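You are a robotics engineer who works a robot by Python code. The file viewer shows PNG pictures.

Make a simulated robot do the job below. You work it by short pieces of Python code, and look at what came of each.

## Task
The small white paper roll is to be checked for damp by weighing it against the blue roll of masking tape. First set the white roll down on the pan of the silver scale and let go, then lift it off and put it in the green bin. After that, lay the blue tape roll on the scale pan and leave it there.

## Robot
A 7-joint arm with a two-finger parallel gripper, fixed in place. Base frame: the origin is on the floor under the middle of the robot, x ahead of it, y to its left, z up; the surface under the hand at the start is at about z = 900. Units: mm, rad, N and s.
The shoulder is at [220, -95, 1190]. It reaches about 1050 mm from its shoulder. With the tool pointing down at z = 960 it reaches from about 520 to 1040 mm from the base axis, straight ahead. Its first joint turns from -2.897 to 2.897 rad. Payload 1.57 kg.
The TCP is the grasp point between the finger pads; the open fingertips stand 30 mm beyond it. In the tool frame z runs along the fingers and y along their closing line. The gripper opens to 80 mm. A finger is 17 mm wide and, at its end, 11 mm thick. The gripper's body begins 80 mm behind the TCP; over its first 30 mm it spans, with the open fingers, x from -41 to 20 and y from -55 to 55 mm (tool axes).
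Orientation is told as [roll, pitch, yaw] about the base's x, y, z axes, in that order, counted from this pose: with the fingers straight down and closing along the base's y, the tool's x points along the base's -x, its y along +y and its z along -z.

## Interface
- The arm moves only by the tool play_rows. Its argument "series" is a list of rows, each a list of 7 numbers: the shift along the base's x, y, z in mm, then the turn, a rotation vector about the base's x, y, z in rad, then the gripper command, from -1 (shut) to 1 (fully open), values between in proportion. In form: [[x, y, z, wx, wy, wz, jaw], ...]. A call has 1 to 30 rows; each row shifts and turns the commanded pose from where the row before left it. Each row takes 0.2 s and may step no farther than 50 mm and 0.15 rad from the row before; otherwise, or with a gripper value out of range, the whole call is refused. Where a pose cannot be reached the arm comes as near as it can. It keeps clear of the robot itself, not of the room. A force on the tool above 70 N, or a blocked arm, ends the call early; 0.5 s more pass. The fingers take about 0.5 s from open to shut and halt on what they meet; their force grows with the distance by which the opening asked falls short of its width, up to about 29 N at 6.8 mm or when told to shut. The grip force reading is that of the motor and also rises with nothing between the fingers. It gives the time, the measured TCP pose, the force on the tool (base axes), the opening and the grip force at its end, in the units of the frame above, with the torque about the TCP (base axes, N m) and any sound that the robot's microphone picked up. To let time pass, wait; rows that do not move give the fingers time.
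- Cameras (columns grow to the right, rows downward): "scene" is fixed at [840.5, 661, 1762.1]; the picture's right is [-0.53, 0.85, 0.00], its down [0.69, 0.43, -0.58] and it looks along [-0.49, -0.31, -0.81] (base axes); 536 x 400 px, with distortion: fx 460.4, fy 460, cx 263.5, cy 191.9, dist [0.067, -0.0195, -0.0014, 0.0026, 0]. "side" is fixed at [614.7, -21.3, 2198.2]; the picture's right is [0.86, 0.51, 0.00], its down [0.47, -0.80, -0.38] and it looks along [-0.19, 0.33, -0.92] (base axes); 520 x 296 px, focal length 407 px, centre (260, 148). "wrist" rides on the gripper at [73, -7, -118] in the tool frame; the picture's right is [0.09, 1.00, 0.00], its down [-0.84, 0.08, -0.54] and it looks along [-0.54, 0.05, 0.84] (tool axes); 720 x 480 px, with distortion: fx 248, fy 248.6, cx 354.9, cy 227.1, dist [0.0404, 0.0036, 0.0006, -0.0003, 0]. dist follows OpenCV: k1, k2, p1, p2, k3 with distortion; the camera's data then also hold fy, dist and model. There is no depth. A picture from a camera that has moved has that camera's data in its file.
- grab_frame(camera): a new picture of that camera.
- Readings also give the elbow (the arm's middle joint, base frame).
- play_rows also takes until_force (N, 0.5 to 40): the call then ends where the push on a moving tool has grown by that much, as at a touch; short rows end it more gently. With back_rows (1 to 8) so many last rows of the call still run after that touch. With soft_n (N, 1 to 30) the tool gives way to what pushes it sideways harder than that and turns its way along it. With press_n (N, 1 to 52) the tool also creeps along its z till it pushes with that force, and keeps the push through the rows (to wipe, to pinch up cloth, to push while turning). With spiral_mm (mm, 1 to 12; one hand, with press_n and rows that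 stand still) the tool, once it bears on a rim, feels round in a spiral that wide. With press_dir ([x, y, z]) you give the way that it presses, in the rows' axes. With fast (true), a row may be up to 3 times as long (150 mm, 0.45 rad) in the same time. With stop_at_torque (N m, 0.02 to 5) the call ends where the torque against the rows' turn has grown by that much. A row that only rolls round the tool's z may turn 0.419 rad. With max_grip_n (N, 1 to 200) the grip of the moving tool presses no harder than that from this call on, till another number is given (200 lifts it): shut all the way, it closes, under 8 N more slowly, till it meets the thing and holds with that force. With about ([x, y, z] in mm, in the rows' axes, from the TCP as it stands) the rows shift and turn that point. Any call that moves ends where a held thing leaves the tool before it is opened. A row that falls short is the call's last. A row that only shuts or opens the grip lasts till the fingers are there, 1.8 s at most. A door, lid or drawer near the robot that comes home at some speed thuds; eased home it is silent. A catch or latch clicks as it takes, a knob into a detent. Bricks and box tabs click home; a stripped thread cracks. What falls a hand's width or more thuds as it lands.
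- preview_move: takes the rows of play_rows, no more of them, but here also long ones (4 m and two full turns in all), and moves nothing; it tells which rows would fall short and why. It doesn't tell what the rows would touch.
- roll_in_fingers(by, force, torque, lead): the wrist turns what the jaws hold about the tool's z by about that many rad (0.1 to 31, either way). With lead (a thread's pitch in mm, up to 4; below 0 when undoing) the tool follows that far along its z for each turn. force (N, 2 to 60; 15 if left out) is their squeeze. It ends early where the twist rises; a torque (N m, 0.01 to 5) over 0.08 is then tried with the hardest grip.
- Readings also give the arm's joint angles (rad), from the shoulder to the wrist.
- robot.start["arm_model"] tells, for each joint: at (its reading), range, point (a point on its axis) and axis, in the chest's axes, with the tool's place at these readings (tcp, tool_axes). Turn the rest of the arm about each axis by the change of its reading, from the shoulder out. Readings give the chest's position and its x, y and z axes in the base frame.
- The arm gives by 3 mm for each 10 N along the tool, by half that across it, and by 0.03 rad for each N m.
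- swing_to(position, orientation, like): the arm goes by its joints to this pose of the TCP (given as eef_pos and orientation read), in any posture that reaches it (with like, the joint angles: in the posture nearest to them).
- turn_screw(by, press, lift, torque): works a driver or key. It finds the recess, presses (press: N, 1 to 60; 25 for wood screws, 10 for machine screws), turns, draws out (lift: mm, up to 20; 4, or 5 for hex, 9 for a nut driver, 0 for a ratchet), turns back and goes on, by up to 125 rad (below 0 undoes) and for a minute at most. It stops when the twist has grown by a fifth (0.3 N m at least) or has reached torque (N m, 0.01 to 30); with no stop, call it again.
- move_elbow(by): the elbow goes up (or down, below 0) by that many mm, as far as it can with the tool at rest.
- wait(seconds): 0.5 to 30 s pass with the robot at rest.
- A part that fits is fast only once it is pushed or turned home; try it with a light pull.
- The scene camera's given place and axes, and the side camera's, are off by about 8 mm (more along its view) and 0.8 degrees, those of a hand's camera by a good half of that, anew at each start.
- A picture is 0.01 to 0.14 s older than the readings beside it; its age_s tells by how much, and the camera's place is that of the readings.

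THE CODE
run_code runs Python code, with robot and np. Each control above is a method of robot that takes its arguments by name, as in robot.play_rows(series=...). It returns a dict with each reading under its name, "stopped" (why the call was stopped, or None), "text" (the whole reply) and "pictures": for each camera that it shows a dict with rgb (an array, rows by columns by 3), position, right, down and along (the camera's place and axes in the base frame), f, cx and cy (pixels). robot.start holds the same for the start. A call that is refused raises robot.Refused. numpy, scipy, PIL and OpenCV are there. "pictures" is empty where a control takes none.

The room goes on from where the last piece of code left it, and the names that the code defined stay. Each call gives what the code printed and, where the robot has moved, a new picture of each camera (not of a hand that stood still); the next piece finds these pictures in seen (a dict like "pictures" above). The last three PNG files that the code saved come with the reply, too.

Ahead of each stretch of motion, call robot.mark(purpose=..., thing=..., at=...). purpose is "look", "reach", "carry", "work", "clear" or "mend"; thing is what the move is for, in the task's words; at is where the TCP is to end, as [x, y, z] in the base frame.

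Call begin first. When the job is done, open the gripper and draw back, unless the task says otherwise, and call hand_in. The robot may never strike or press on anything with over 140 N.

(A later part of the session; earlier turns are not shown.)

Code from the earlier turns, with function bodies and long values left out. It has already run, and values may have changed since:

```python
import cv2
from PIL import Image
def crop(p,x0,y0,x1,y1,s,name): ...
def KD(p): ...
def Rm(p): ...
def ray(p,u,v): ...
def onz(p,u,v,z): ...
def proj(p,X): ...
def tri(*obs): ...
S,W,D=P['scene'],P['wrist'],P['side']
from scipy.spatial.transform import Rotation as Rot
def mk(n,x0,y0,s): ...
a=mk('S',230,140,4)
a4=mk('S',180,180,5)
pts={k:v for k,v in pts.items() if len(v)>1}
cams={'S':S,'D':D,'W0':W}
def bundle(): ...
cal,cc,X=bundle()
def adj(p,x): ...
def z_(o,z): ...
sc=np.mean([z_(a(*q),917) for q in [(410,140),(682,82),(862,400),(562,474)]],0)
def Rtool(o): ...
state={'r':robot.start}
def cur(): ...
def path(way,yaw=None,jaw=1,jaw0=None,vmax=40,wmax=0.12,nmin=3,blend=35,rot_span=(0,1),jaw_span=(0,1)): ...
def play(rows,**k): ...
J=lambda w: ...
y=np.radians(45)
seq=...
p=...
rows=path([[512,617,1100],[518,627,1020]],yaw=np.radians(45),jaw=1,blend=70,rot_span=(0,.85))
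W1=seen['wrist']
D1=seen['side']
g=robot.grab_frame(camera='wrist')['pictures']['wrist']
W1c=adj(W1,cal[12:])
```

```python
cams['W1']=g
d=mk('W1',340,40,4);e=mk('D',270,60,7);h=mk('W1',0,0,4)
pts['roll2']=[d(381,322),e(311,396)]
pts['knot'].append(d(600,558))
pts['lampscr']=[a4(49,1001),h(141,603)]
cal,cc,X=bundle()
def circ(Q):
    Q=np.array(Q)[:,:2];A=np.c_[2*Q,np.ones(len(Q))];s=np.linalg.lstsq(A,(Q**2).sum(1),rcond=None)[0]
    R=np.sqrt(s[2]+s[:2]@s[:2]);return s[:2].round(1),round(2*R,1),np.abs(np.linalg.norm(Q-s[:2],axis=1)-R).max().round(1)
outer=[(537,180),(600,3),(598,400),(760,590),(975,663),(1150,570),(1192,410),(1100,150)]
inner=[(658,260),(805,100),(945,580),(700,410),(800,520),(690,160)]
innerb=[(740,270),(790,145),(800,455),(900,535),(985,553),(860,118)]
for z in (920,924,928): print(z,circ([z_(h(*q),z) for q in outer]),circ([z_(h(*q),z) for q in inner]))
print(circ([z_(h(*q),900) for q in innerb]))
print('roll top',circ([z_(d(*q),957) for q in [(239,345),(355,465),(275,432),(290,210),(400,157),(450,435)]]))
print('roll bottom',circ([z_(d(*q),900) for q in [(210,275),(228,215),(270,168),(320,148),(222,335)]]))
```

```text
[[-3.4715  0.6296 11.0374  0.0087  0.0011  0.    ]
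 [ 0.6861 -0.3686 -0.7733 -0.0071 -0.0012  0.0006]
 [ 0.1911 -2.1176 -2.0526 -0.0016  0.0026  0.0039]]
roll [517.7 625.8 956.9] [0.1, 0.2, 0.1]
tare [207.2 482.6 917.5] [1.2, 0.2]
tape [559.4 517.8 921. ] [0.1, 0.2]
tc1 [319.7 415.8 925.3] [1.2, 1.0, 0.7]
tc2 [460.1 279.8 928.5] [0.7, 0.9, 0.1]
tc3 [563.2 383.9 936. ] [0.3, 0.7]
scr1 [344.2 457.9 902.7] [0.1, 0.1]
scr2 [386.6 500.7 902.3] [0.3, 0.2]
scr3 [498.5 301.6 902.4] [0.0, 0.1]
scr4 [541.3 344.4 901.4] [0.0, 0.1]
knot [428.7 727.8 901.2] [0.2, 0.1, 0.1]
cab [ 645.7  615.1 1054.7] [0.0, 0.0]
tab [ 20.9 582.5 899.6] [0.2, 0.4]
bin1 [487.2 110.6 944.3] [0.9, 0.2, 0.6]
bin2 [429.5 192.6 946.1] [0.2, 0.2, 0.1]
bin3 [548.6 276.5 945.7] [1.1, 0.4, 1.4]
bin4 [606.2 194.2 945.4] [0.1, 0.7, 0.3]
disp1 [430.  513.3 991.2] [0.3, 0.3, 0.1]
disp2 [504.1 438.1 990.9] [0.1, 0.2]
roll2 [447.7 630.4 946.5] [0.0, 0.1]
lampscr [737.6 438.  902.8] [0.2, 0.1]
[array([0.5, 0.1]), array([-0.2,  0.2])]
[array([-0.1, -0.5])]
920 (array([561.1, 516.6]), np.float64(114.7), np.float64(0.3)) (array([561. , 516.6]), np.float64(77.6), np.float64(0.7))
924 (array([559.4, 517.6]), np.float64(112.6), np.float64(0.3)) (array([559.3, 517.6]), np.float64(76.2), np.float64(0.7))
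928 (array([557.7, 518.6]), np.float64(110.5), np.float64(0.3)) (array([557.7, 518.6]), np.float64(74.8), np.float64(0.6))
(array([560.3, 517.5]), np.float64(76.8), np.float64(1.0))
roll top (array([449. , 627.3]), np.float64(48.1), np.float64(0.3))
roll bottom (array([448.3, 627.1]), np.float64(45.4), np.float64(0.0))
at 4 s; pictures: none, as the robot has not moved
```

```python
robot.mark(purpose='reach',thing='small white paper roll',at=[448.7,627.3,950])
rows=path([[448.7,627.3,1010],[448.7,627.3,950]],yaw=np.radians(45),jaw=1,blend=28,vmax=22)
print(len(rows))
r=play(rows)
w=adj(r['pictures']['wrist'],cal[12:]);print(proj(w,[448.7,627.3,957]))
```

```text
8
t: 6.1
eef_pos: [448.7, 627.5, 948.4]
orientation: [0.005, 0.001, 0.79]
force: [0.9, 0.2, -1.2]
torque: [-0.01, -0.01, -0.01]
width: 80.1
grip_force: 0.0
joint angles: [-1.197, 1.117, 0.141, 1.019, -0.469, 1.189, 0.223]
elbow: [364.3, 285.2, 1346.1]
joints allow a turn about the tool's z of: [3.665, -3.491]
chest position: [221.5, 0.3, 1189.6]
chest axes: [[1.0, 0.0, -0.0008], [0.0, 1.0, -0.0011], [0.0008, 0.0011, 1.0]]
Traceback (most recent call last):
  File "code9", line 6, in <module>
    w=adj(r['pictures']['wrist'],cal[12:]);print(proj(w,[448.7,627.3,957]))
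          ~~~~~~~~~~~~~^^^^^^^^^
KeyError: 'wrist'
at 6 s; pictures: scene, wrist, side
```

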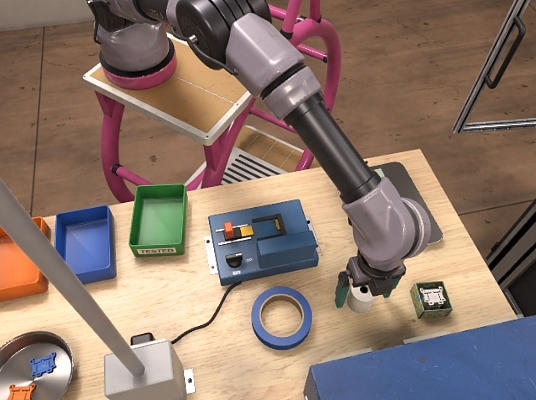

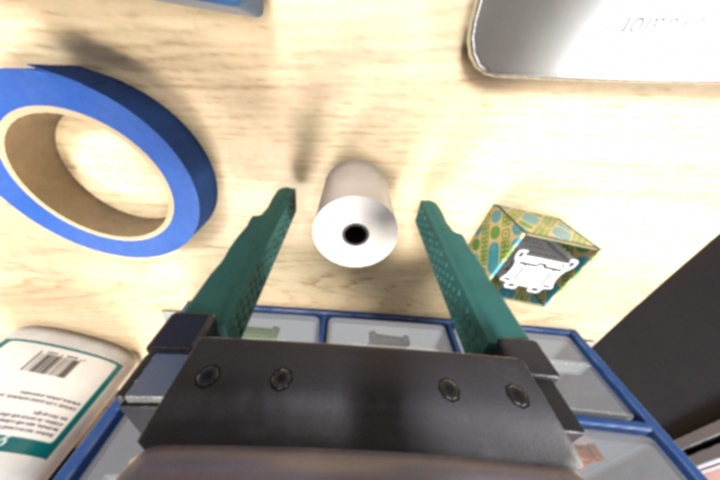

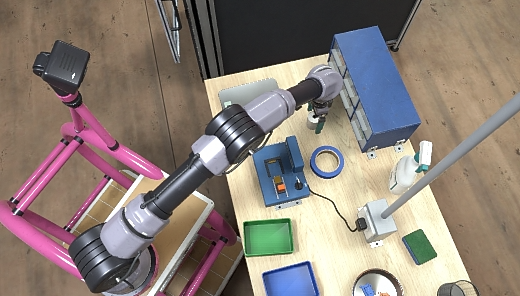

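```python
W2=seen['wrist'];w=adj(W2,cal[12:]);print(proj(w,[448.7,627.3,957]),onz(w,355,233.5,957))
print(tri((w,355,233.5),(cc['W1'],)+d(381,322)[1:]))
```

```text
[[356.20717053 236.7863238 ]] [447.84724928 625.24043201 957.        ]
(array([448.9, 627.3, 954.3]), [0.6, 0.6])
at 6 s; pictures: none, as the robot has not moved
```

```python
r=play([[0,0,0,0,0,0,-1]],max_grip_n=15)
```

```text
t: 8.1
eef_pos: [449.2, 627.6, 949.3]
orientation: [0.002, 0.0, 0.789]
force: [-0.3, -0.3, 1.7]
mean force: [-0.05, -0.1, 0.28]
torque: [-0.06, 0.06, 0.03]
width: 45.2
grip_force: 13.0
joint angles: [-1.201, 1.117, 0.138, 1.018, -0.473, 1.19, 0.223]
elbow: [361.9, 288.0, 1342.7]
joints allow a turn about the tool's z of: [3.665, -3.491]
chest position: [221.4, 0.1, 1189.7]
chest axes: [[1.0, 0.0, -0.0008], [0.0, 1.0, -0.001], [0.0008, 0.001, 1.0]]
at 8 s; pictures: scene, wrist, side
```

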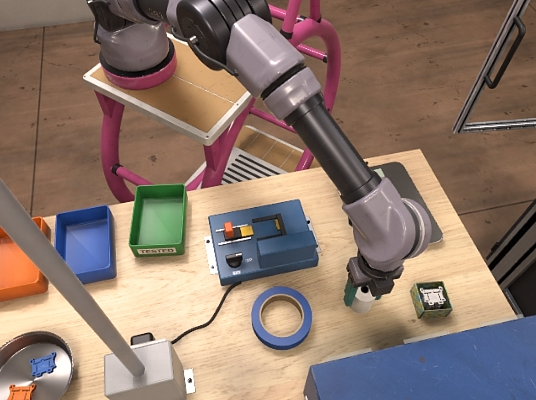

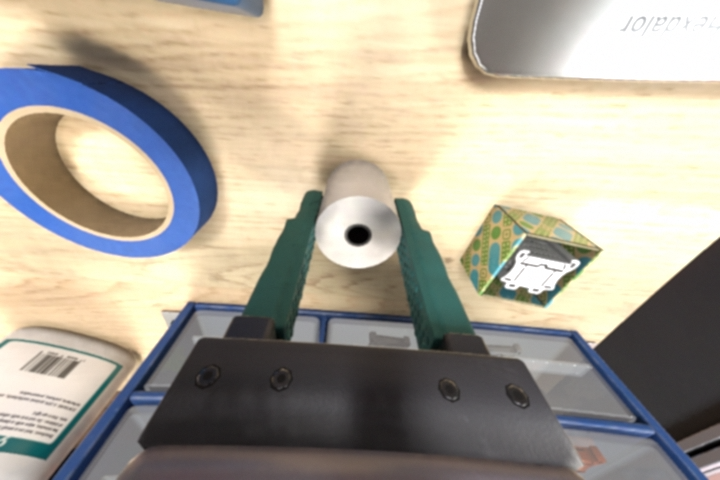

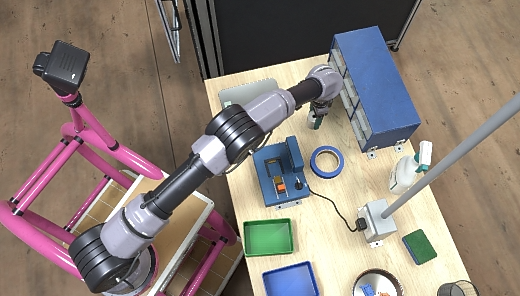

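```python
robot.mark(purpose='carry',thing='small white paper roll',at=[240,597,965])
rows=path([[449,627.5,1012],[240,597,1012],[240,597,978]],yaw=np.radians(45),jaw=-1,blend=40,vmax=35)
print(len(rows))
r=play(rows)
```

```text
11
t: 10.6
eef_pos: [239.0, 597.3, 978.6]
orientation: [0.003, 0.008, 0.789]
force: [-0.2, -0.4, -0.6]
torque: [0.0, -0.01, -0.04]
width: 45.2
grip_force: 13.3
joint angles: [-1.456, 0.927, 0.147, 1.349, -0.417, 1.026, 0.571]
elbow: [257.7, 275.8, 1416.9]
joints allow a turn about the tool's z of: [4.014, -3.84]
chest position: [221.3, 0.3, 1189.7]
chest axes: [[1.0, 0.0001, -0.0007], [-0.0001, 1.0, -0.0011], [0.0007, 0.0011, 1.0]]
at 11 s; pictures: scene, wrist, side
```

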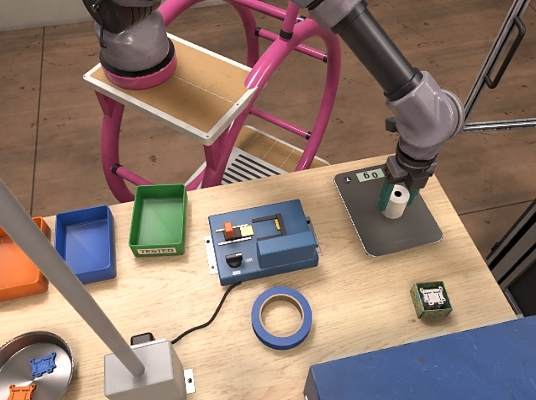

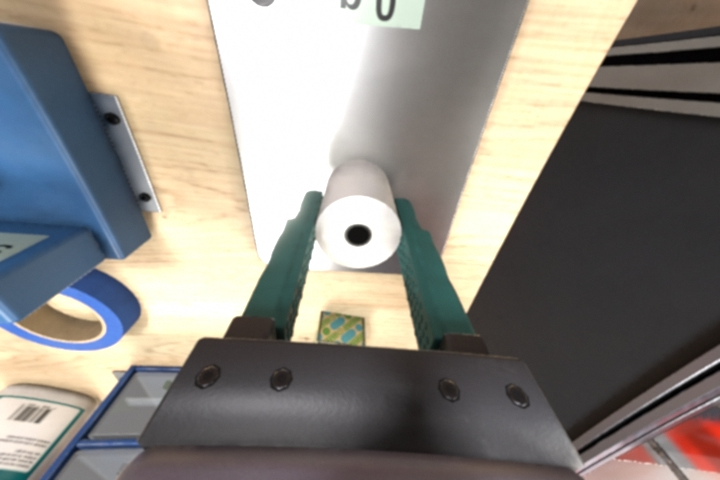

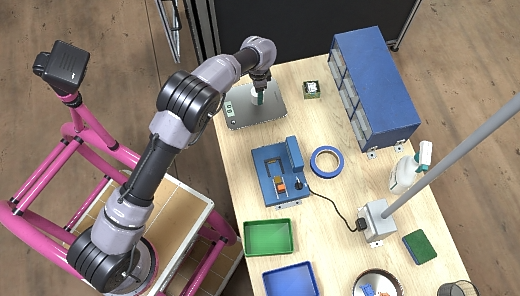

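```python
w=adj(seen['wrist'],cal[12:])
print(tri((w,420,29),(cc['S'],)+a(620,148)[1:]))
r=play([[0,0,-4,0,0,0,-1]]*2+[[0,0,-1.5,0,0,0,-1]]*10,until_force=2.5)
```

```text
(array([153.7, 548.6, 913.7]), [0.2, 0.2])
t: 12.4
eef_pos: [240.0, 598.3, 965.7]
orientation: [0.003, 0.008, 0.789]
force: [-0.2, 0.7, 1.1]
torque: [-0.03, -0.01, 0.01]
width: 45.2
grip_force: 13.3
joint angles: [-1.456, 0.941, 0.145, 1.349, -0.414, 1.009, 0.578]
elbow: [256.5, 278.9, 1412.9]
joints allow a turn about the tool's z of: [3.84, -3.84]
chest position: [221.3, 0.2, 1189.7]
chest axes: [[1.0, 0.0, -0.0006], [0.0, 1.0, -0.001], [0.0006, 0.001, 1.0]]
stopped in row 6: the force on the tool changed by as much as was asked; the commanded pose now lies on the row's line, as far along as the tool got
at 12 s; pictures: scene, wrist, side
```

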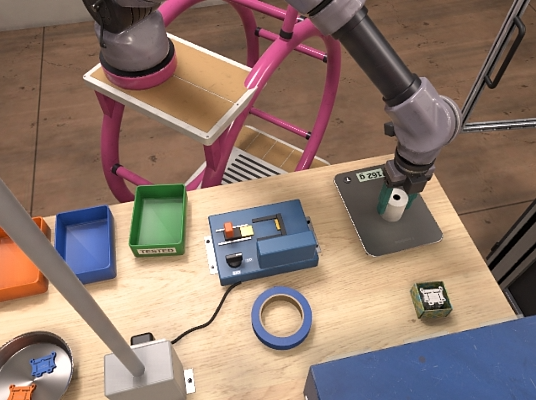

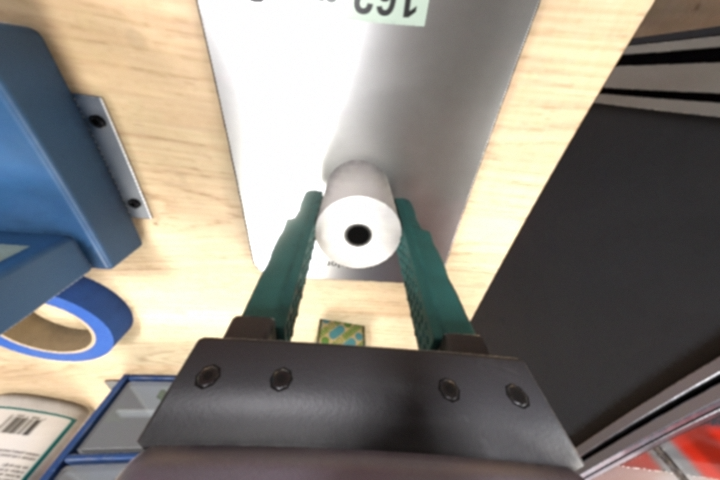

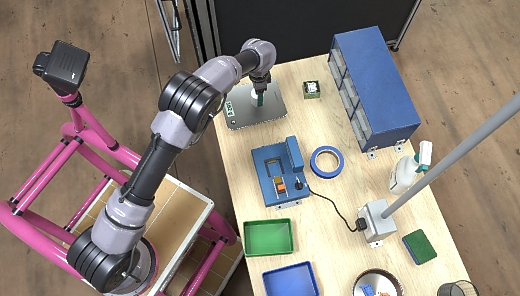

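```python
robot.mark(purpose='clear',thing='small white paper roll',at=[240,598.3,965.7])
r=play([[0,0,0,0,0,0,1]])
r=robot.wait(seconds=2.0);state['r']=r;print(r['text'])
s=robot.grab_frame(camera='scene')['pictures']['scene']
Image.fromarray(s['rgb']).crop((330,150,450,265)).resize((840,805),Image.BICUBIC).rotate(180).save('a.png')
```

```text
t: 13.1
eef_pos: [240.2, 598.1, 965.5]
orientation: [0.003, 0.002, 0.789]
force: [-0.5, 0.0, 0.3]
mean force: [0.11, 0.0, 0.09]
torque: [-0.01, -0.01, -0.03]
width: 80.0
grip_force: 0.0
joint angles: [-1.461, 0.941, 0.141, 1.353, -0.417, 1.004, 0.585]
elbow: [253.3, 276.6, 1413.8]
joints allow a turn about the tool's z of: [3.84, -3.84]
chest position: [221.3, 0.2, 1189.7]
chest axes: [[1.0, 0.0, -0.0006], [0.0, 1.0, -0.001], [0.0006, 0.001, 1.0]]
t: 15.1
eef_pos: [240.1, 598.0, 965.5]
orientation: [0.001, 0.002, 0.789]
force: [0.5, 0.0, 0.4]
mean force: [-0.03, 0.0, 0.09]
torque: [-0.01, 0.03, 0.0]
width: 80.0
grip_force: 0.0
joint angles: [-1.461, 0.941, 0.141, 1.353, -0.417, 1.004, 0.585]
elbow: [253.3, 276.6, 1413.8]
chest position: [221.3, 0.2, 1189.7]
chest axes: [[1.0, 0.0, -0.0006], [0.0, 1.0, -0.001], [0.0006, 0.001, 1.0]]
at 15 s; pictures: scene, wrist, side, a.png
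```

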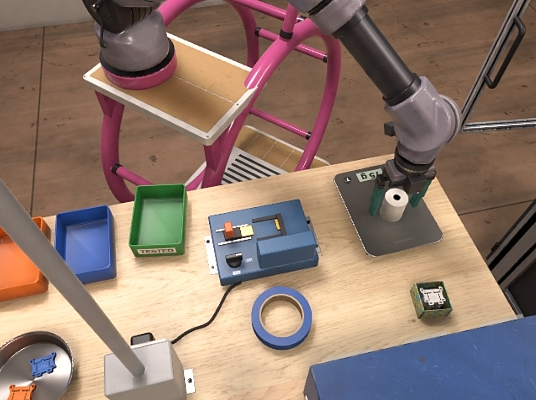

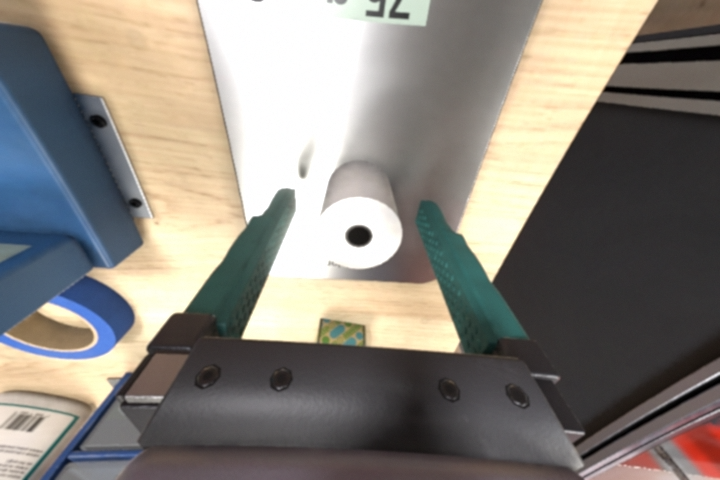

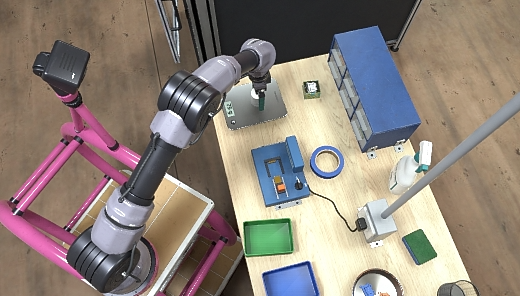

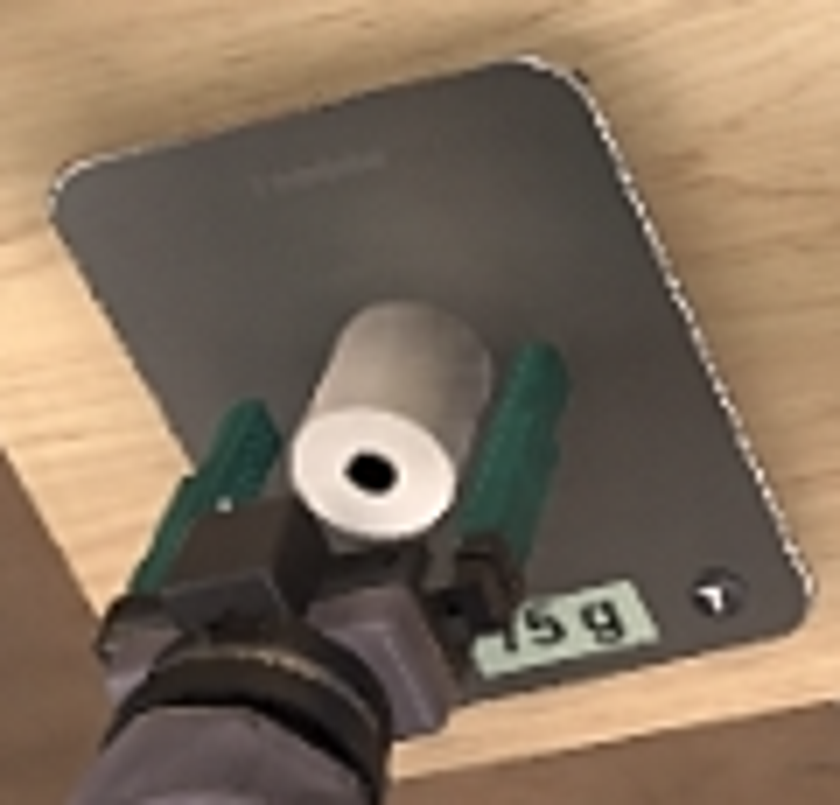

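```python
robot.mark(purpose='reach',thing='small white paper roll',at=[240.1,598,965.5])
r=play([[0,0,0,0,0,0,-1]],max_grip_n=15)
assert 42<r['width']<49
robot.mark(purpose='carry',thing='small white paper roll',at=[518,193.5,953])
rows=path([[240,598,1062],[518,193.5,1062],[518,193.5,1012]],yaw=np.radians(35),jaw=-1,blend=55,vmax=42,rot_span=(.15,.85))
print(len(rows))
r=play(rows)
```

```text
t: 17.1
eef_pos: [239.6, 598.8, 965.6]
orientation: [-0.005, 0.001, 0.787]
force: [-0.3, -0.4, 0.9]
mean force: [-0.07, -0.16, 0.13]
torque: [-0.04, 0.06, 0.01]
width: 45.6
grip_force: 13.6
joint angles: [-1.463, 0.942, 0.14, 1.346, -0.419, 1.011, 0.585]
elbow: [252.2, 278.0, 1411.7]
joints allow a turn about the tool's z of: [3.84, -3.84]
chest position: [221.3, 0.2, 1189.7]
chest axes: [[1.0, 0.0, -0.0006], [0.0, 1.0, -0.001], [0.0006, 0.001, 1.0]]
20
t: 22.2
eef_pos: [516.3, 193.6, 1013.3]
orientation: [0.003, 0.001, 0.608]
force: [0.7, 0.6, -0.9]
torque: [0.0, 0.0, -0.04]
width: 45.6
grip_force: 13.3
joint angles: [-0.707, 0.417, 0.073, 2.288, -0.192, 0.504, 0.096]
elbow: [375.4, 46.4, 1571.8]
joints allow a turn about the tool's z of: [5.411, -3.84]
chest position: [219.9, 1.0, 1189.5]
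chest axes: [[1.0, 0.0, -0.0008], [0.0, 1.0, -0.0001], [0.0008, 0.0001, 1.0]]
at 22 s; pictures: scene, wrist, side
```

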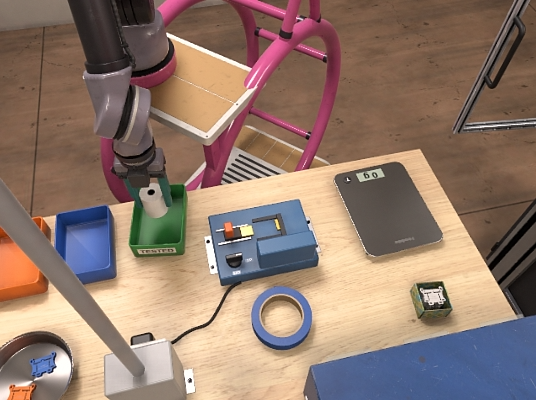

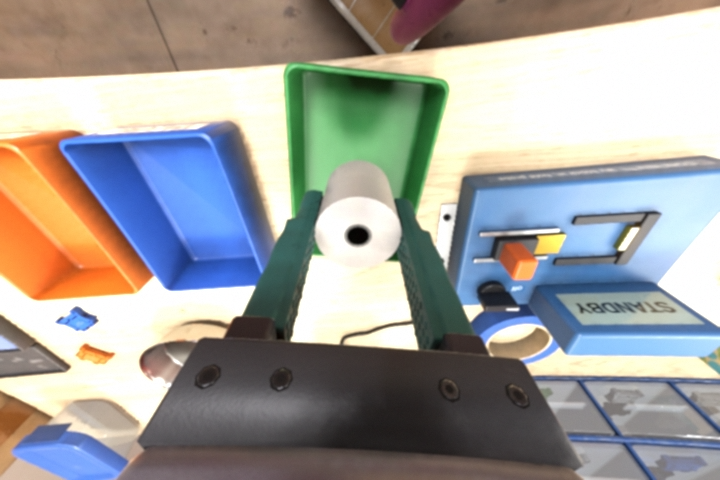

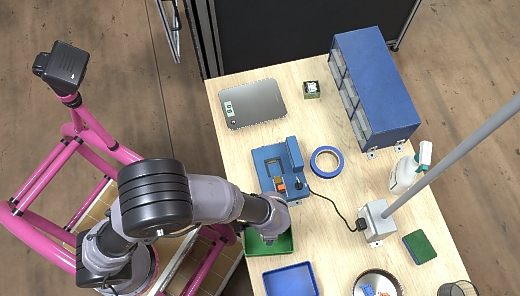

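```python
w=adj(seen['wrist'],cal[12:]);p0,R0=cur()
for q in [(286,70),(289,130),(292,200),(449,88),(436,140),(420,200),(330,66),(410,75),(318,254)]:
    print(q,R0.inv().apply(onz(w,*q,945)-p0).round(1))
crop(seen['wrist'],250,40,490,300,4,'a.png')
```

```text
(286, 70) [-69.3 -51.  -68.2]
(289, 130) [-34.2 -51.2 -68.2]
(292, 200) [ 20.8 -51.6 -68.1]
(449, 88) [-69.4  53.2 -68.5]
(436, 140) [-37.3  53.9 -68.5]
(420, 200) [ 10.7  54.  -68.5]
(330, 66) [-74.2 -23.7 -68.3]
(410, 75) [-74.2  26.7 -68.5]
(318, 254) [ 76.  -29.4 -68.1]
at 22 s; pictures: a.png
```

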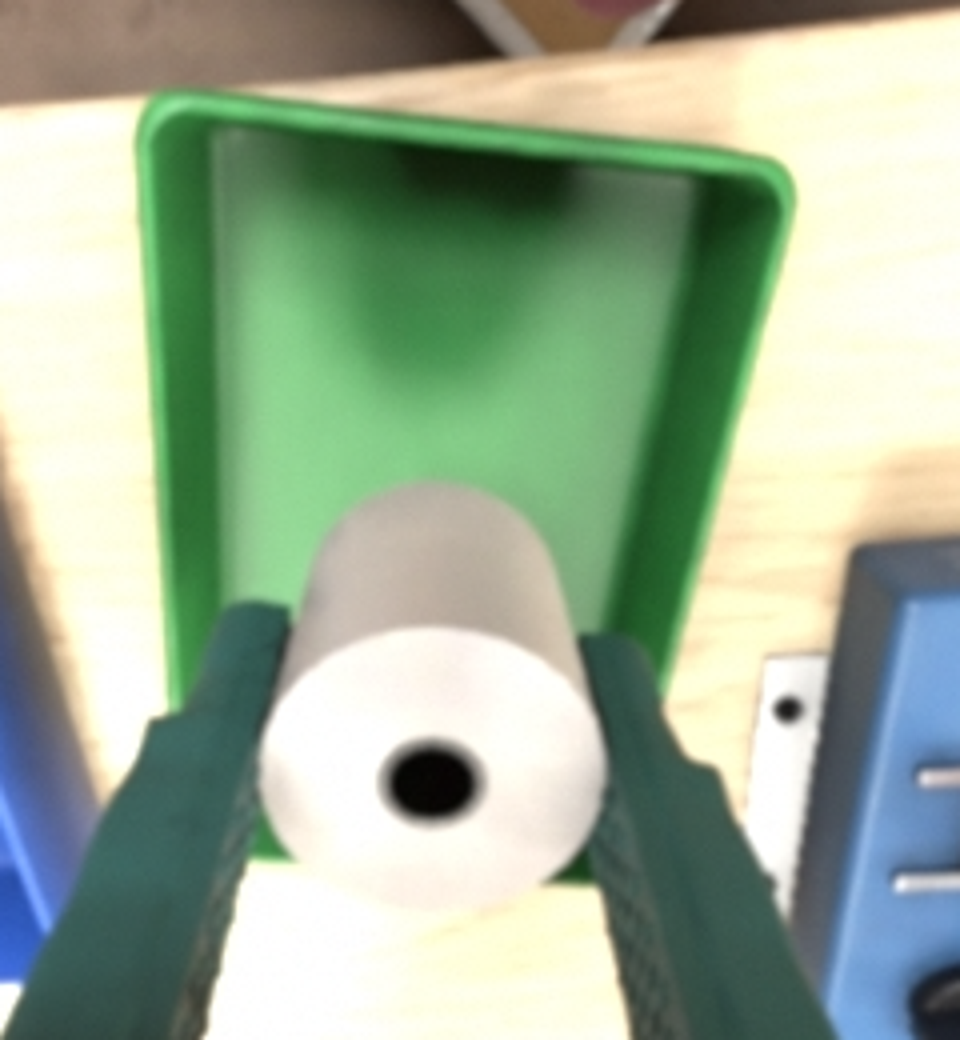

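```python
r=play(path([[516.3,194.7,963]],jaw=-1,vmax=18))
r=play([[0,0,-3,0,0,0,-1]]*2+[[0,0,-1.5,0,0,0,-1]]*8,until_force=2.5)
```

```text
t: 23.4
eef_pos: [516.7, 193.5, 962.0]
orientation: [0.003, 0.001, 0.608]
force: [0.2, -0.3, -0.3]
torque: [0.03, 0.0, 0.01]
width: 45.6
grip_force: 14.3
joint angles: [-0.723, 0.538, 0.054, 2.293, -0.173, 0.36, 0.148]
elbow: [415.5, 79.1, 1542.0]
joints allow a turn about the tool's z of: [5.236, -4.014]
chest position: [220.0, 1.1, 1189.5]
chest axes: [[1.0, -0.0001, -0.0009], [0.0001, 1.0, -0.0002], [0.0009, 0.0002, 1.0]]
t: 25.2
eef_pos: [517.7, 192.5, 952.2]
orientation: [0.003, 0.001, 0.608]
force: [-0.6, -0.4, -0.3]
torque: [-0.03, 0.02, 0.0]
width: 45.6
grip_force: 13.8
joint angles: [-0.724, 0.56, 0.051, 2.293, -0.169, 0.333, 0.157]
elbow: [417.3, 81.9, 1537.0]
joints allow a turn about the tool's z of: [5.236, -4.014]
chest position: [219.9, 1.1, 1189.5]
chest axes: [[1.0, 0.0, -0.0009], [0.0, 1.0, -0.0001], [0.0009, 0.0001, 1.0]]
stopped in row 7: the force on the tool changed by as much as was asked; the commanded pose now lies on the row's line, as far along as the tool got
at 25 s; pictures: scene, wrist, side
```

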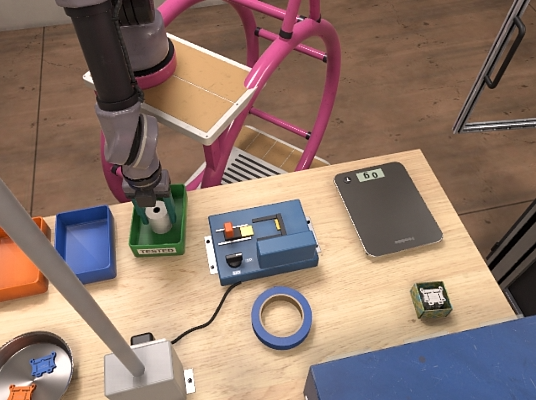

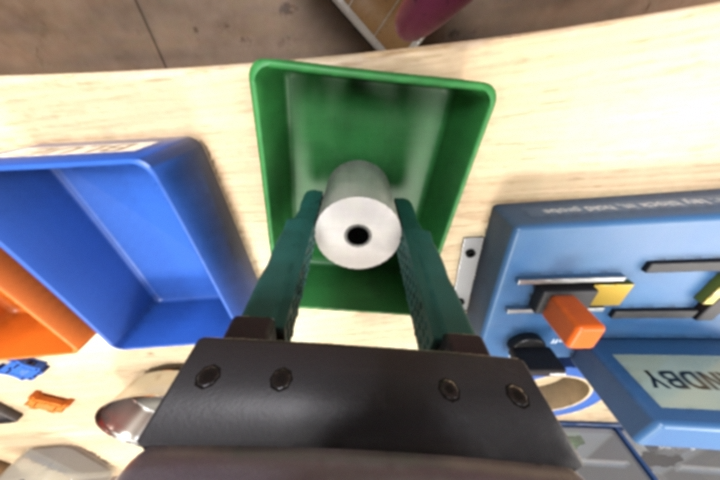

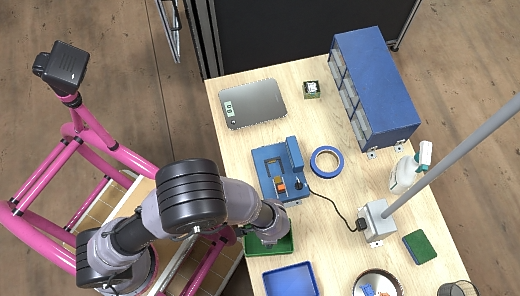

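```python
robot.mark(purpose='clear',thing='small white paper roll',at=[517.7,192.5,1005])
r=play([[0,0,0,0,0,0,J(58)]])
assert r['width']>54
r=play(path([[517.7,192.5,1005]],jaw=J(58),vmax=24))
robot.mark(purpose='reach',thing='blue roll of masking tape',at=[593.1,484.1,934])
rows=path([[525,222,1045],[593.1,484.1,1045],[593.1,484.1,990]],yaw=np.radians(45),jaw=J(46),jaw0=J(58),blend=45,vmax=40,rot_span=(.15,.85),jaw_span=(.3,.45))
print(len(rows))
r=play(rows)
```

```text
t: 26.0
eef_pos: [517.2, 193.0, 952.2]
orientation: [0.003, 0.002, 0.608]
force: [-0.7, -0.4, 0.0]
mean force: [0.18, -0.2, 0.16]
torque: [0.03, -0.03, 0.01]
width: 58.4
grip_force: 0.1
joint angles: [-0.726, 0.56, 0.051, 2.293, -0.169, 0.335, 0.157]
elbow: [415.9, 84.2, 1538.4]
joints allow a turn about the tool's z of: [5.236, -4.014]
chest position: [219.9, 1.1, 1189.5]
chest axes: [[1.0, 0.0, -0.0009], [0.0, 1.0, -0.0002], [0.0009, 0.0002, 1.0]]
t: 27.1
eef_pos: [518.5, 192.3, 1006.3]
orientation: [0.005, 0.002, 0.607]
force: [-0.2, 0.4, 0.5]
torque: [0.02, -0.02, -0.02]
width: 58.4
grip_force: 0.1
joint angles: [-0.702, 0.435, 0.073, 2.292, -0.192, 0.485, 0.101]
elbow: [384.9, 47.9, 1565.7]
joints allow a turn about the tool's z of: [5.411, -3.84]
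chest position: [219.9, 1.0, 1189.5]
chest axes: [[1.0, 0.0001, -0.0008], [-0.0001, 1.0, -0.0001], [0.0008, 0.0001, 1.0]]
12
t: 30.4
eef_pos: [595.0, 485.9, 989.5]
orientation: [-0.001, 0.004, 0.783]
force: [0.7, -0.8, 0.3]
torque: [0.03, 0.0, -0.01]
width: 45.2
grip_force: 0.0
joint angles: [-0.93, 0.902, 0.115, 1.36, -0.394, 1.038, 0.012]
elbow: [436.0, 198.7, 1427.7]
joints allow a turn about the tool's z of: [4.538, -3.316]
chest position: [221.4, 0.6, 1188.7]
chest axes: [[1.0, 0.0, -0.0009], [0.0, 1.0, -0.0007], [0.0009, 0.0007, 1.0]]
at 30 s; pictures: scene, wrist, side
```

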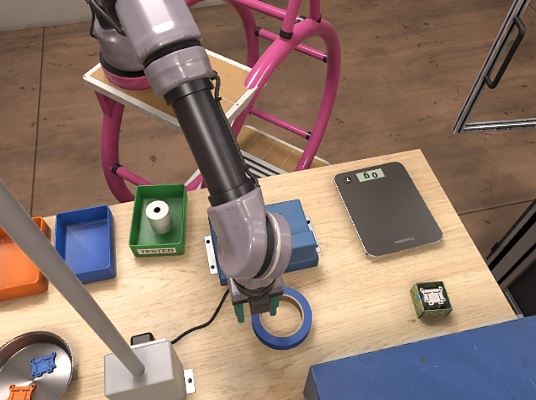

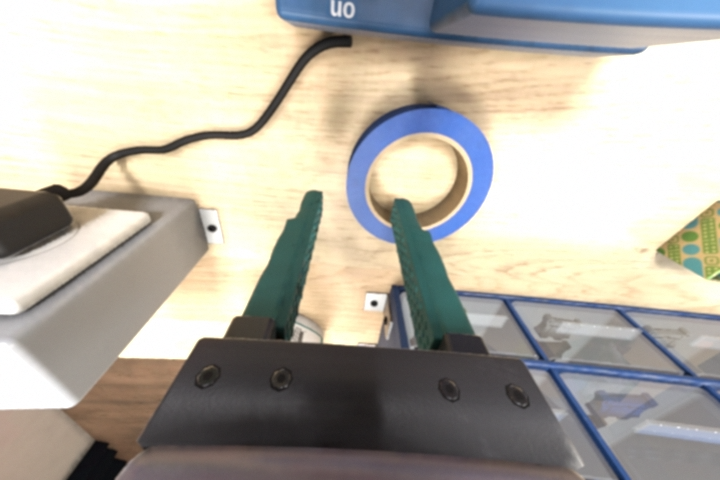

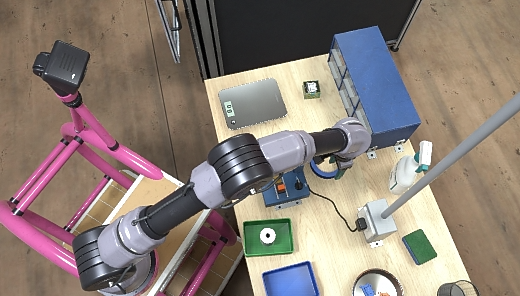

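```python
w=adj(seen['wrist'],cal[12:]);im=seen['wrist']['rgb'].astype(int)
m=((im[...,2]-im[...,0])>25).astype(np.uint8);m[:95]=0;m[198:]=0;m[:,:335]=0;m[:,505:]=0
cs,_=cv2.findContours(m,cv2.RETR_LIST,cv2.CHAIN_APPROX_NONE);C=max(cs,key=len)[:,0]
C=C[C[:,1]<195]
Q=np.array([onz(w,u,v,924) for u,v in C]);rr=np.linalg.norm(Q[:,:2]-[559.7,517.5],axis=1)
print(circ(Q[rr<47]),circ(Q[(rr>50)&((C[:,0]>470)|(C[:,1]>175))]))
```

```text
(array([559.3, 517.6]), np.float64(84.3), np.float64(0.5)) (array([558.7, 517.5]), np.float64(112.1), np.float64(0.5))
at 30 s; pictures: none, as the robot has not moved
```

```python
r=play(path([[593.3,484.8,935.5]],jaw=J(46),vmax=18))
```

```text
t: 31.8
eef_pos: [591.6, 484.0, 934.8]
orientation: [0.001, 0.006, 0.785]
force: [0.2, 0.2, 0.4]
torque: [0.03, 0.01, 0.0]
width: 45.2
grip_force: 0.1
joint angles: [-0.934, 0.977, 0.112, 1.367, -0.377, 0.941, 0.052]
elbow: [443.2, 217.9, 1402.0]
joints allow a turn about the tool's z of: [4.363, -3.316]
chest position: [221.4, 0.6, 1188.7]
chest axes: [[1.0, 0.0, -0.0009], [0.0, 1.0, -0.0008], [0.0009, 0.0008, 1.0]]
at 32 s; pictures: scene, wrist, side
```

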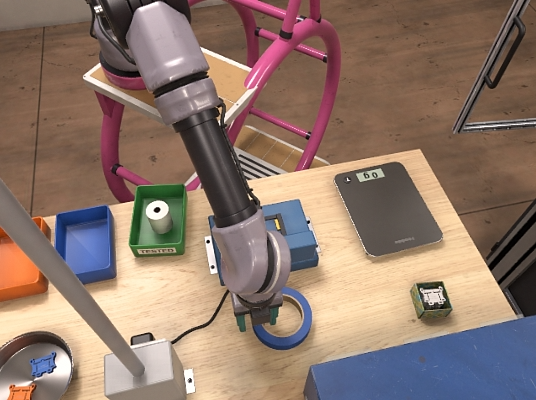

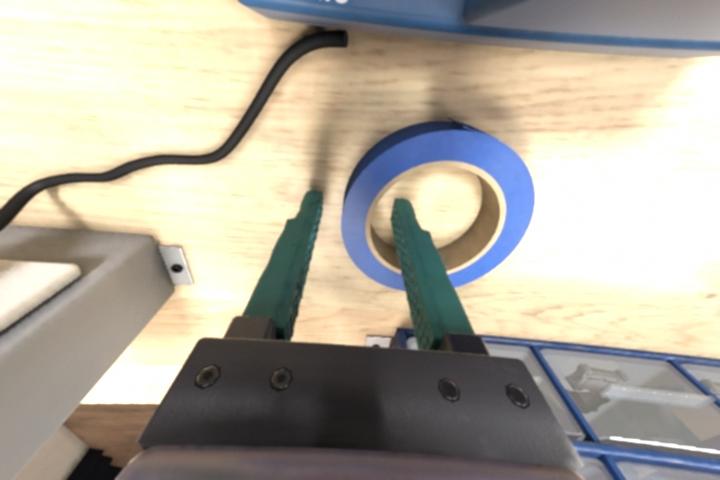

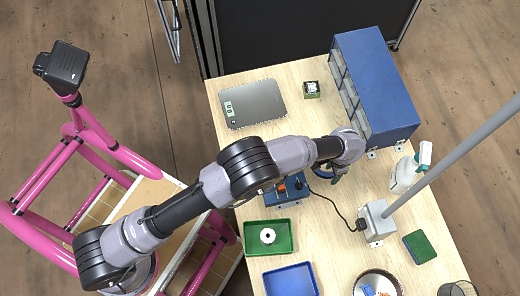

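```python
r=play([[0,0,0,0,0,0,-1]],max_grip_n=25)
```

```text
t: 33.2
eef_pos: [591.1, 484.0, 935.2]
orientation: [-0.003, 0.003, 0.786]
force: [0.1, 0.7, 0.6]
mean force: [-0.16, 0.03, -0.23]
torque: [-0.05, -0.03, 0.02]
width: 18.1
grip_force: 24.0
joint angles: [-0.937, 0.977, 0.11, 1.368, -0.379, 0.939, 0.056]
elbow: [441.1, 217.6, 1400.0]
joints allow a turn about the tool's z of: [4.363, -3.316]
chest position: [221.4, 0.6, 1188.7]
chest axes: [[1.0, 0.0, -0.0009], [0.0, 1.0, -0.0008], [0.0009, 0.0008, 1.0]]
at 33 s; pictures: scene, wrist, side
```

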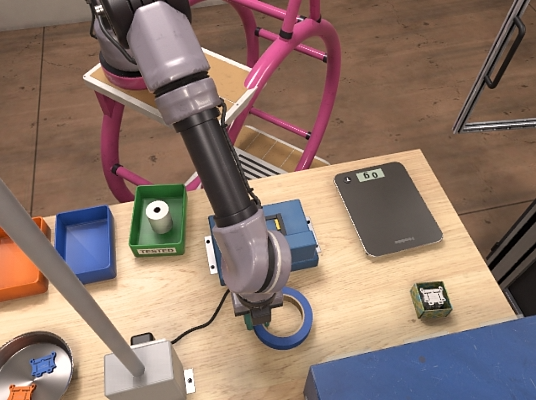

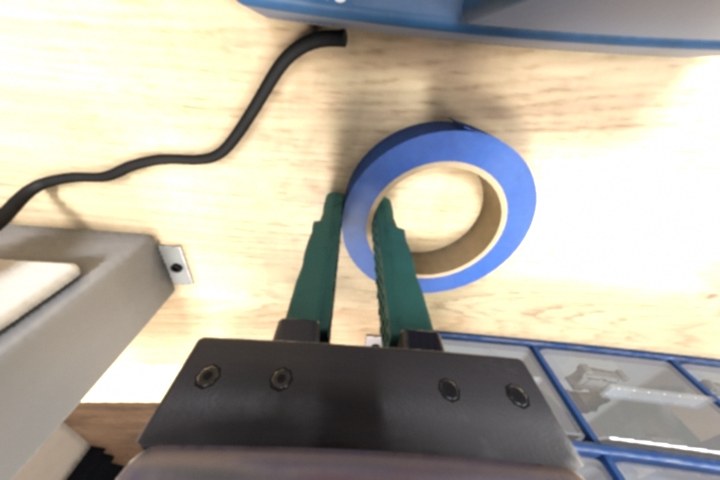

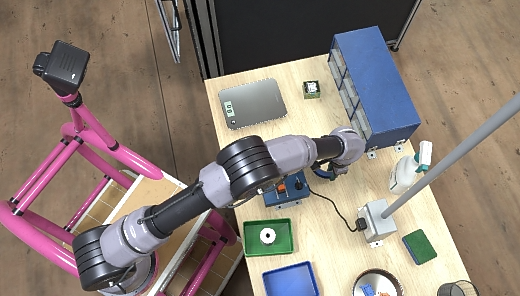

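```python
robot.mark(purpose='carry',thing='blue roll of masking tape',at=[274,565,951])
rows=path([[591.1,484,1064],[274,565,1064],[274,565,966]],yaw=np.radians(45),jaw=-1,blend=52,vmax=40)
print(len(rows))
r=play(rows)
```

```text
18
t: 37.2
eef_pos: [274.3, 565.2, 965.3]
orientation: [0.005, 0.0, 0.785]
force: [0.0, 0.3, -1.1]
torque: [-0.03, -0.05, 0.0]
width: 18.1
grip_force: 23.3
joint angles: [-1.408, 0.883, 0.129, 1.48, -0.379, 0.913, 0.562]
elbow: [271.7, 262.6, 1433.2]
joints allow a turn about the tool's z of: [4.014, -4.014]
chest position: [221.1, 0.9, 1188.8]
chest axes: [[1.0, 0.0001, -0.0007], [-0.0001, 1.0, -0.001], [0.0007, 0.001, 1.0]]
at 37 s; pictures: scene, wrist, side
```

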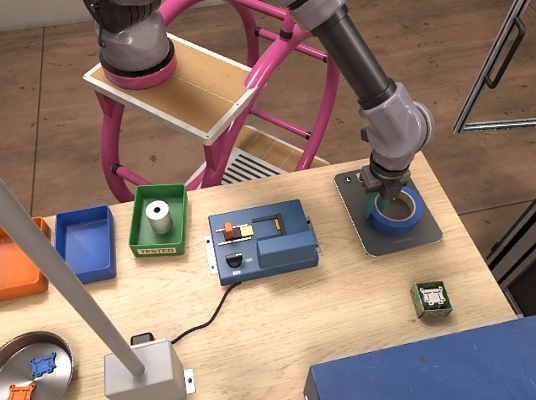

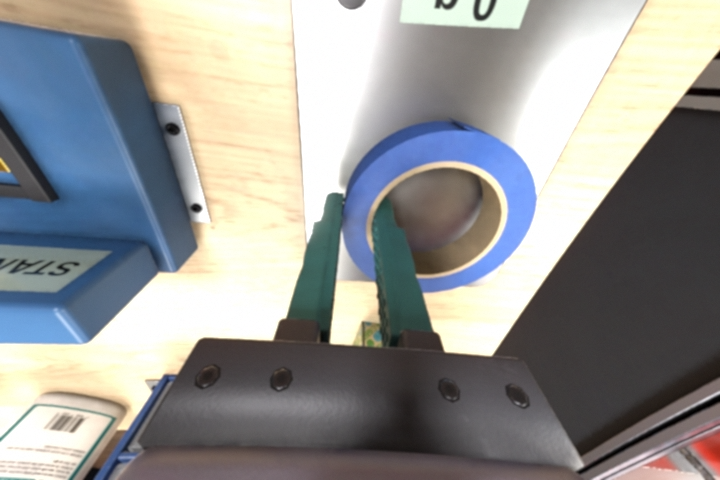

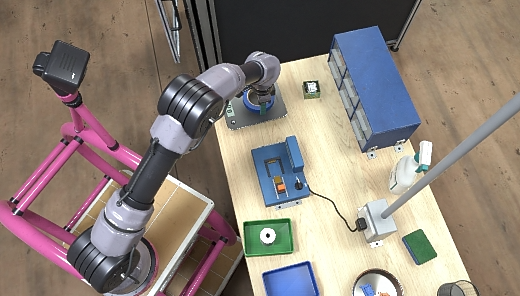

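```python
r=play([[0,0,-4,0,0,0,-1]]*2+[[0,0,-1.5,0,0,0,-1]]*7,until_force=2.5)
```

```text
t: 39.4
eef_pos: [274.6, 563.0, 952.9]
orientation: [0.005, 0.002, 0.785]
force: [-0.2, -0.7, 0.1]
torque: [-0.06, 0.0, 0.02]
width: 18.1
grip_force: 23.4
joint angles: [-1.408, 0.902, 0.127, 1.482, -0.375, 0.892, 0.569]
elbow: [274.4, 268.1, 1427.4]
joints allow a turn about the tool's z of: [4.014, -4.014]
chest position: [221.1, 0.8, 1188.8]
chest axes: [[1.0, 0.0, -0.0007], [0.0, 1.0, -0.0009], [0.0007, 0.0009, 1.0]]
stopped in row 8: the force on the tool changed by as much as was asked; the commanded pose now lies on the row's line, as far along as the tool got
at 39 s; pictures: scene, wrist, side
```

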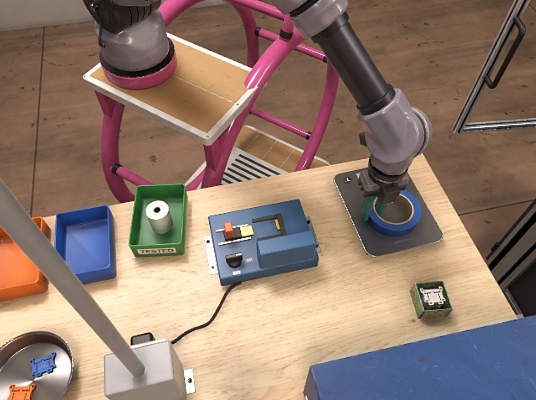

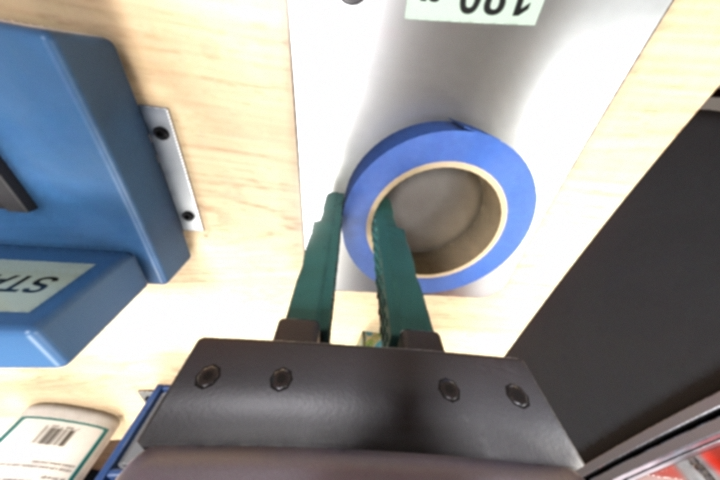

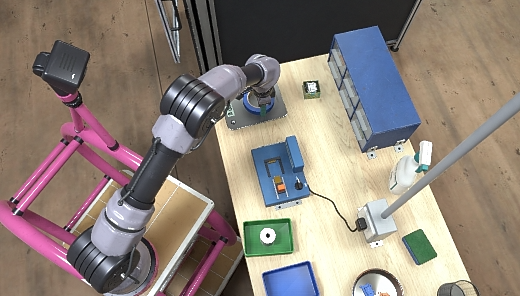

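```python
robot.mark(purpose='clear',thing='blue roll of masking tape',at=[295,480,1120])
r=play([[0,0,0,0,0,0,J(46)]])
assert r['width']>40
r=play(path([[274.6,563,1050],[295,480,1120]],jaw=1,jaw0=J(46),jaw_span=(.45,.8),blend=40,vmax=35))
s=robot.grab_frame(camera='scene')['pictures']['scene']
Image.fromarray(s['rgb']).crop((330,150,450,265)).resize((840,805),Image.BICUBIC).rotate(180).save('a.png')
Image.fromarray(np.hstack([S['rgb'],s['rgb']])).resize((1608,600),Image.BICUBIC).save('b.png')
```

```text
t: 40.1
eef_pos: [274.5, 563.0, 952.6]
orientation: [0.004, 0.002, 0.785]
force: [0.6, 0.7, 0.4]
mean force: [0.23, 0.09, 0.21]
torque: [-0.03, -0.03, 0.02]
width: 46.3
grip_force: 0.1
joint angles: [-1.408, 0.902, 0.127, 1.48, -0.375, 0.894, 0.569]
elbow: [274.4, 268.1, 1427.4]
joints allow a turn about the tool's z of: [4.014, -4.014]
chest position: [221.1, 0.8, 1188.8]
chest axes: [[1.0, 0.0, -0.0007], [0.0, 1.0, -0.001], [0.0007, 0.001, 1.0]]
t: 42.7
eef_pos: [295.0, 482.6, 1117.5]
orientation: [0.005, 0.0, 0.786]
force: [0.0, 1.1, 0.0]
torque: [-0.02, 0.01, -0.02]
width: 80.3
grip_force: 0.1
joint angles: [-1.326, 0.522, 0.155, 1.709, -0.38, 1.068, 0.445]
elbow: [274.1, 150.5, 1548.1]
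joints allow a turn about the tool's z of: [3.316, -3.84]
chest position: [221.1, 0.5, 1188.8]
chest axes: [[1.0, -0.0001, -0.0007], [0.0001, 1.0, -0.0007], [0.0007, 0.0007, 1.0]]
at 43 s; pictures: scene, wrist, side, a.png, b.png
```

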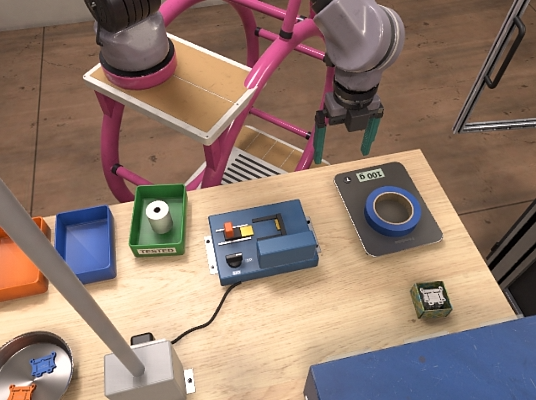

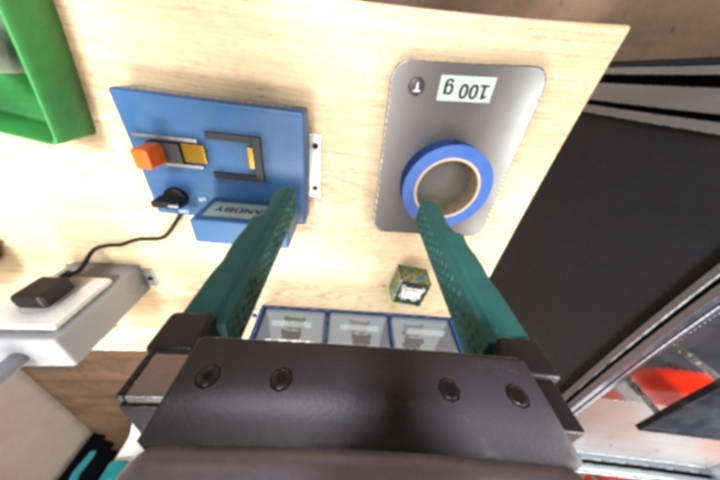

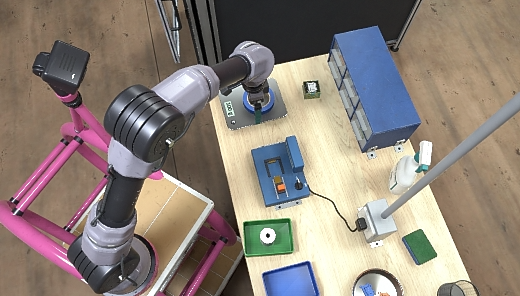

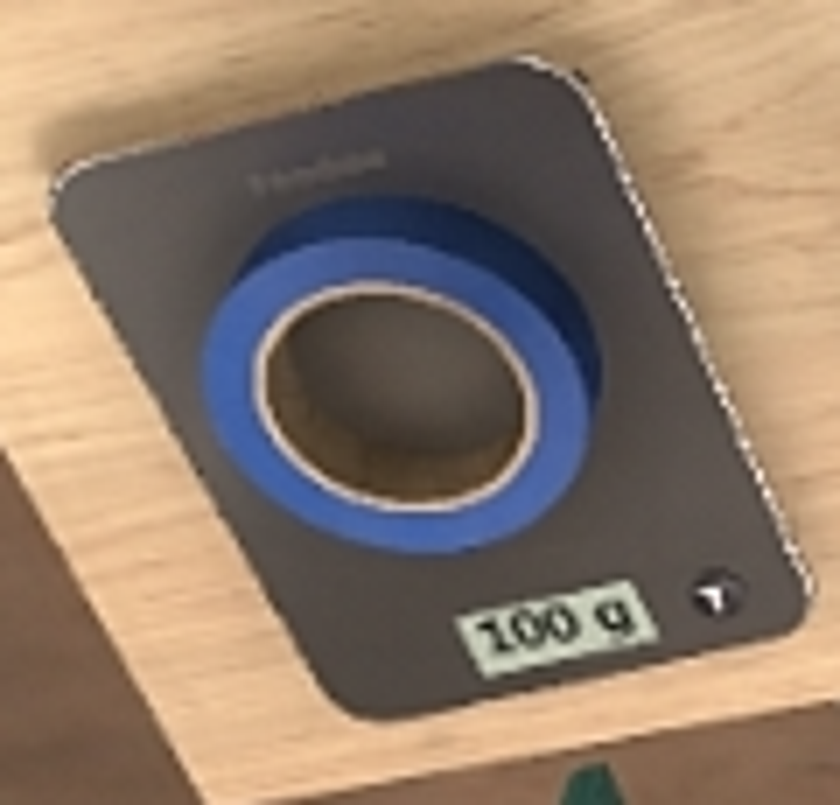

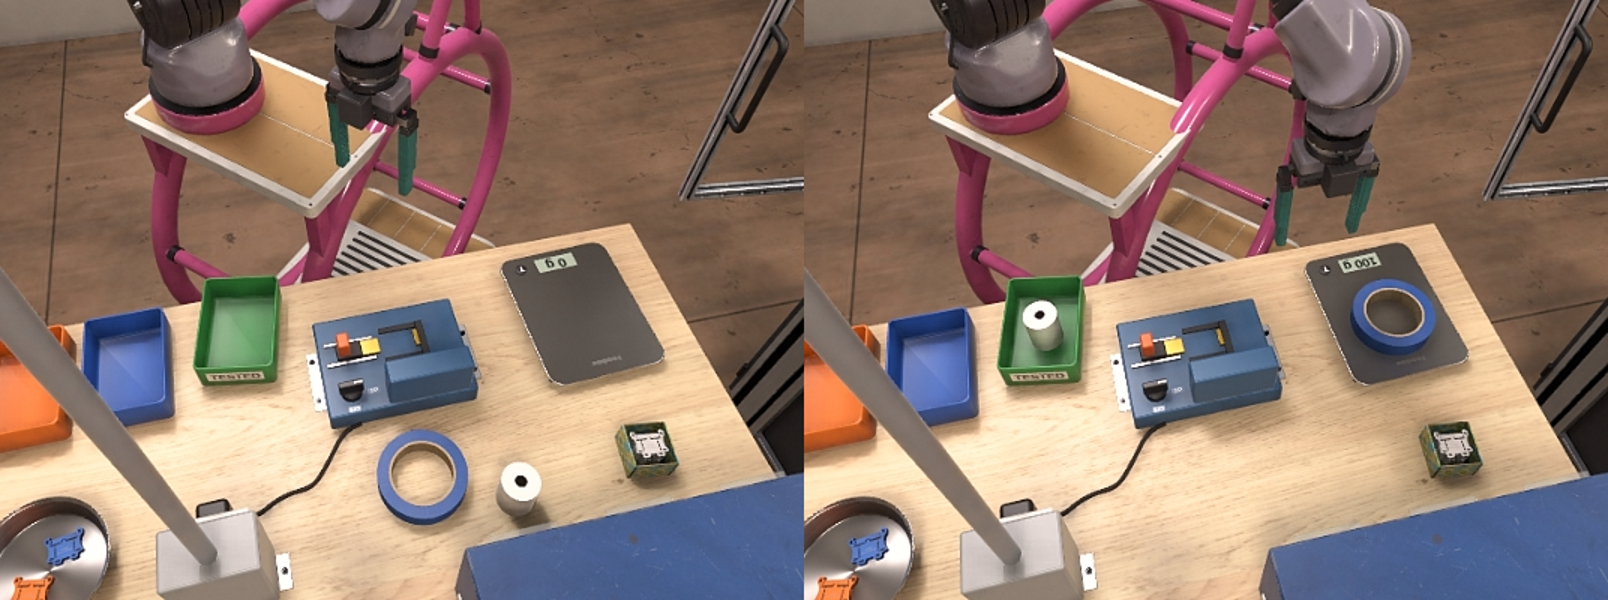

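Request:
hand_in()

```text
Handed in.
```

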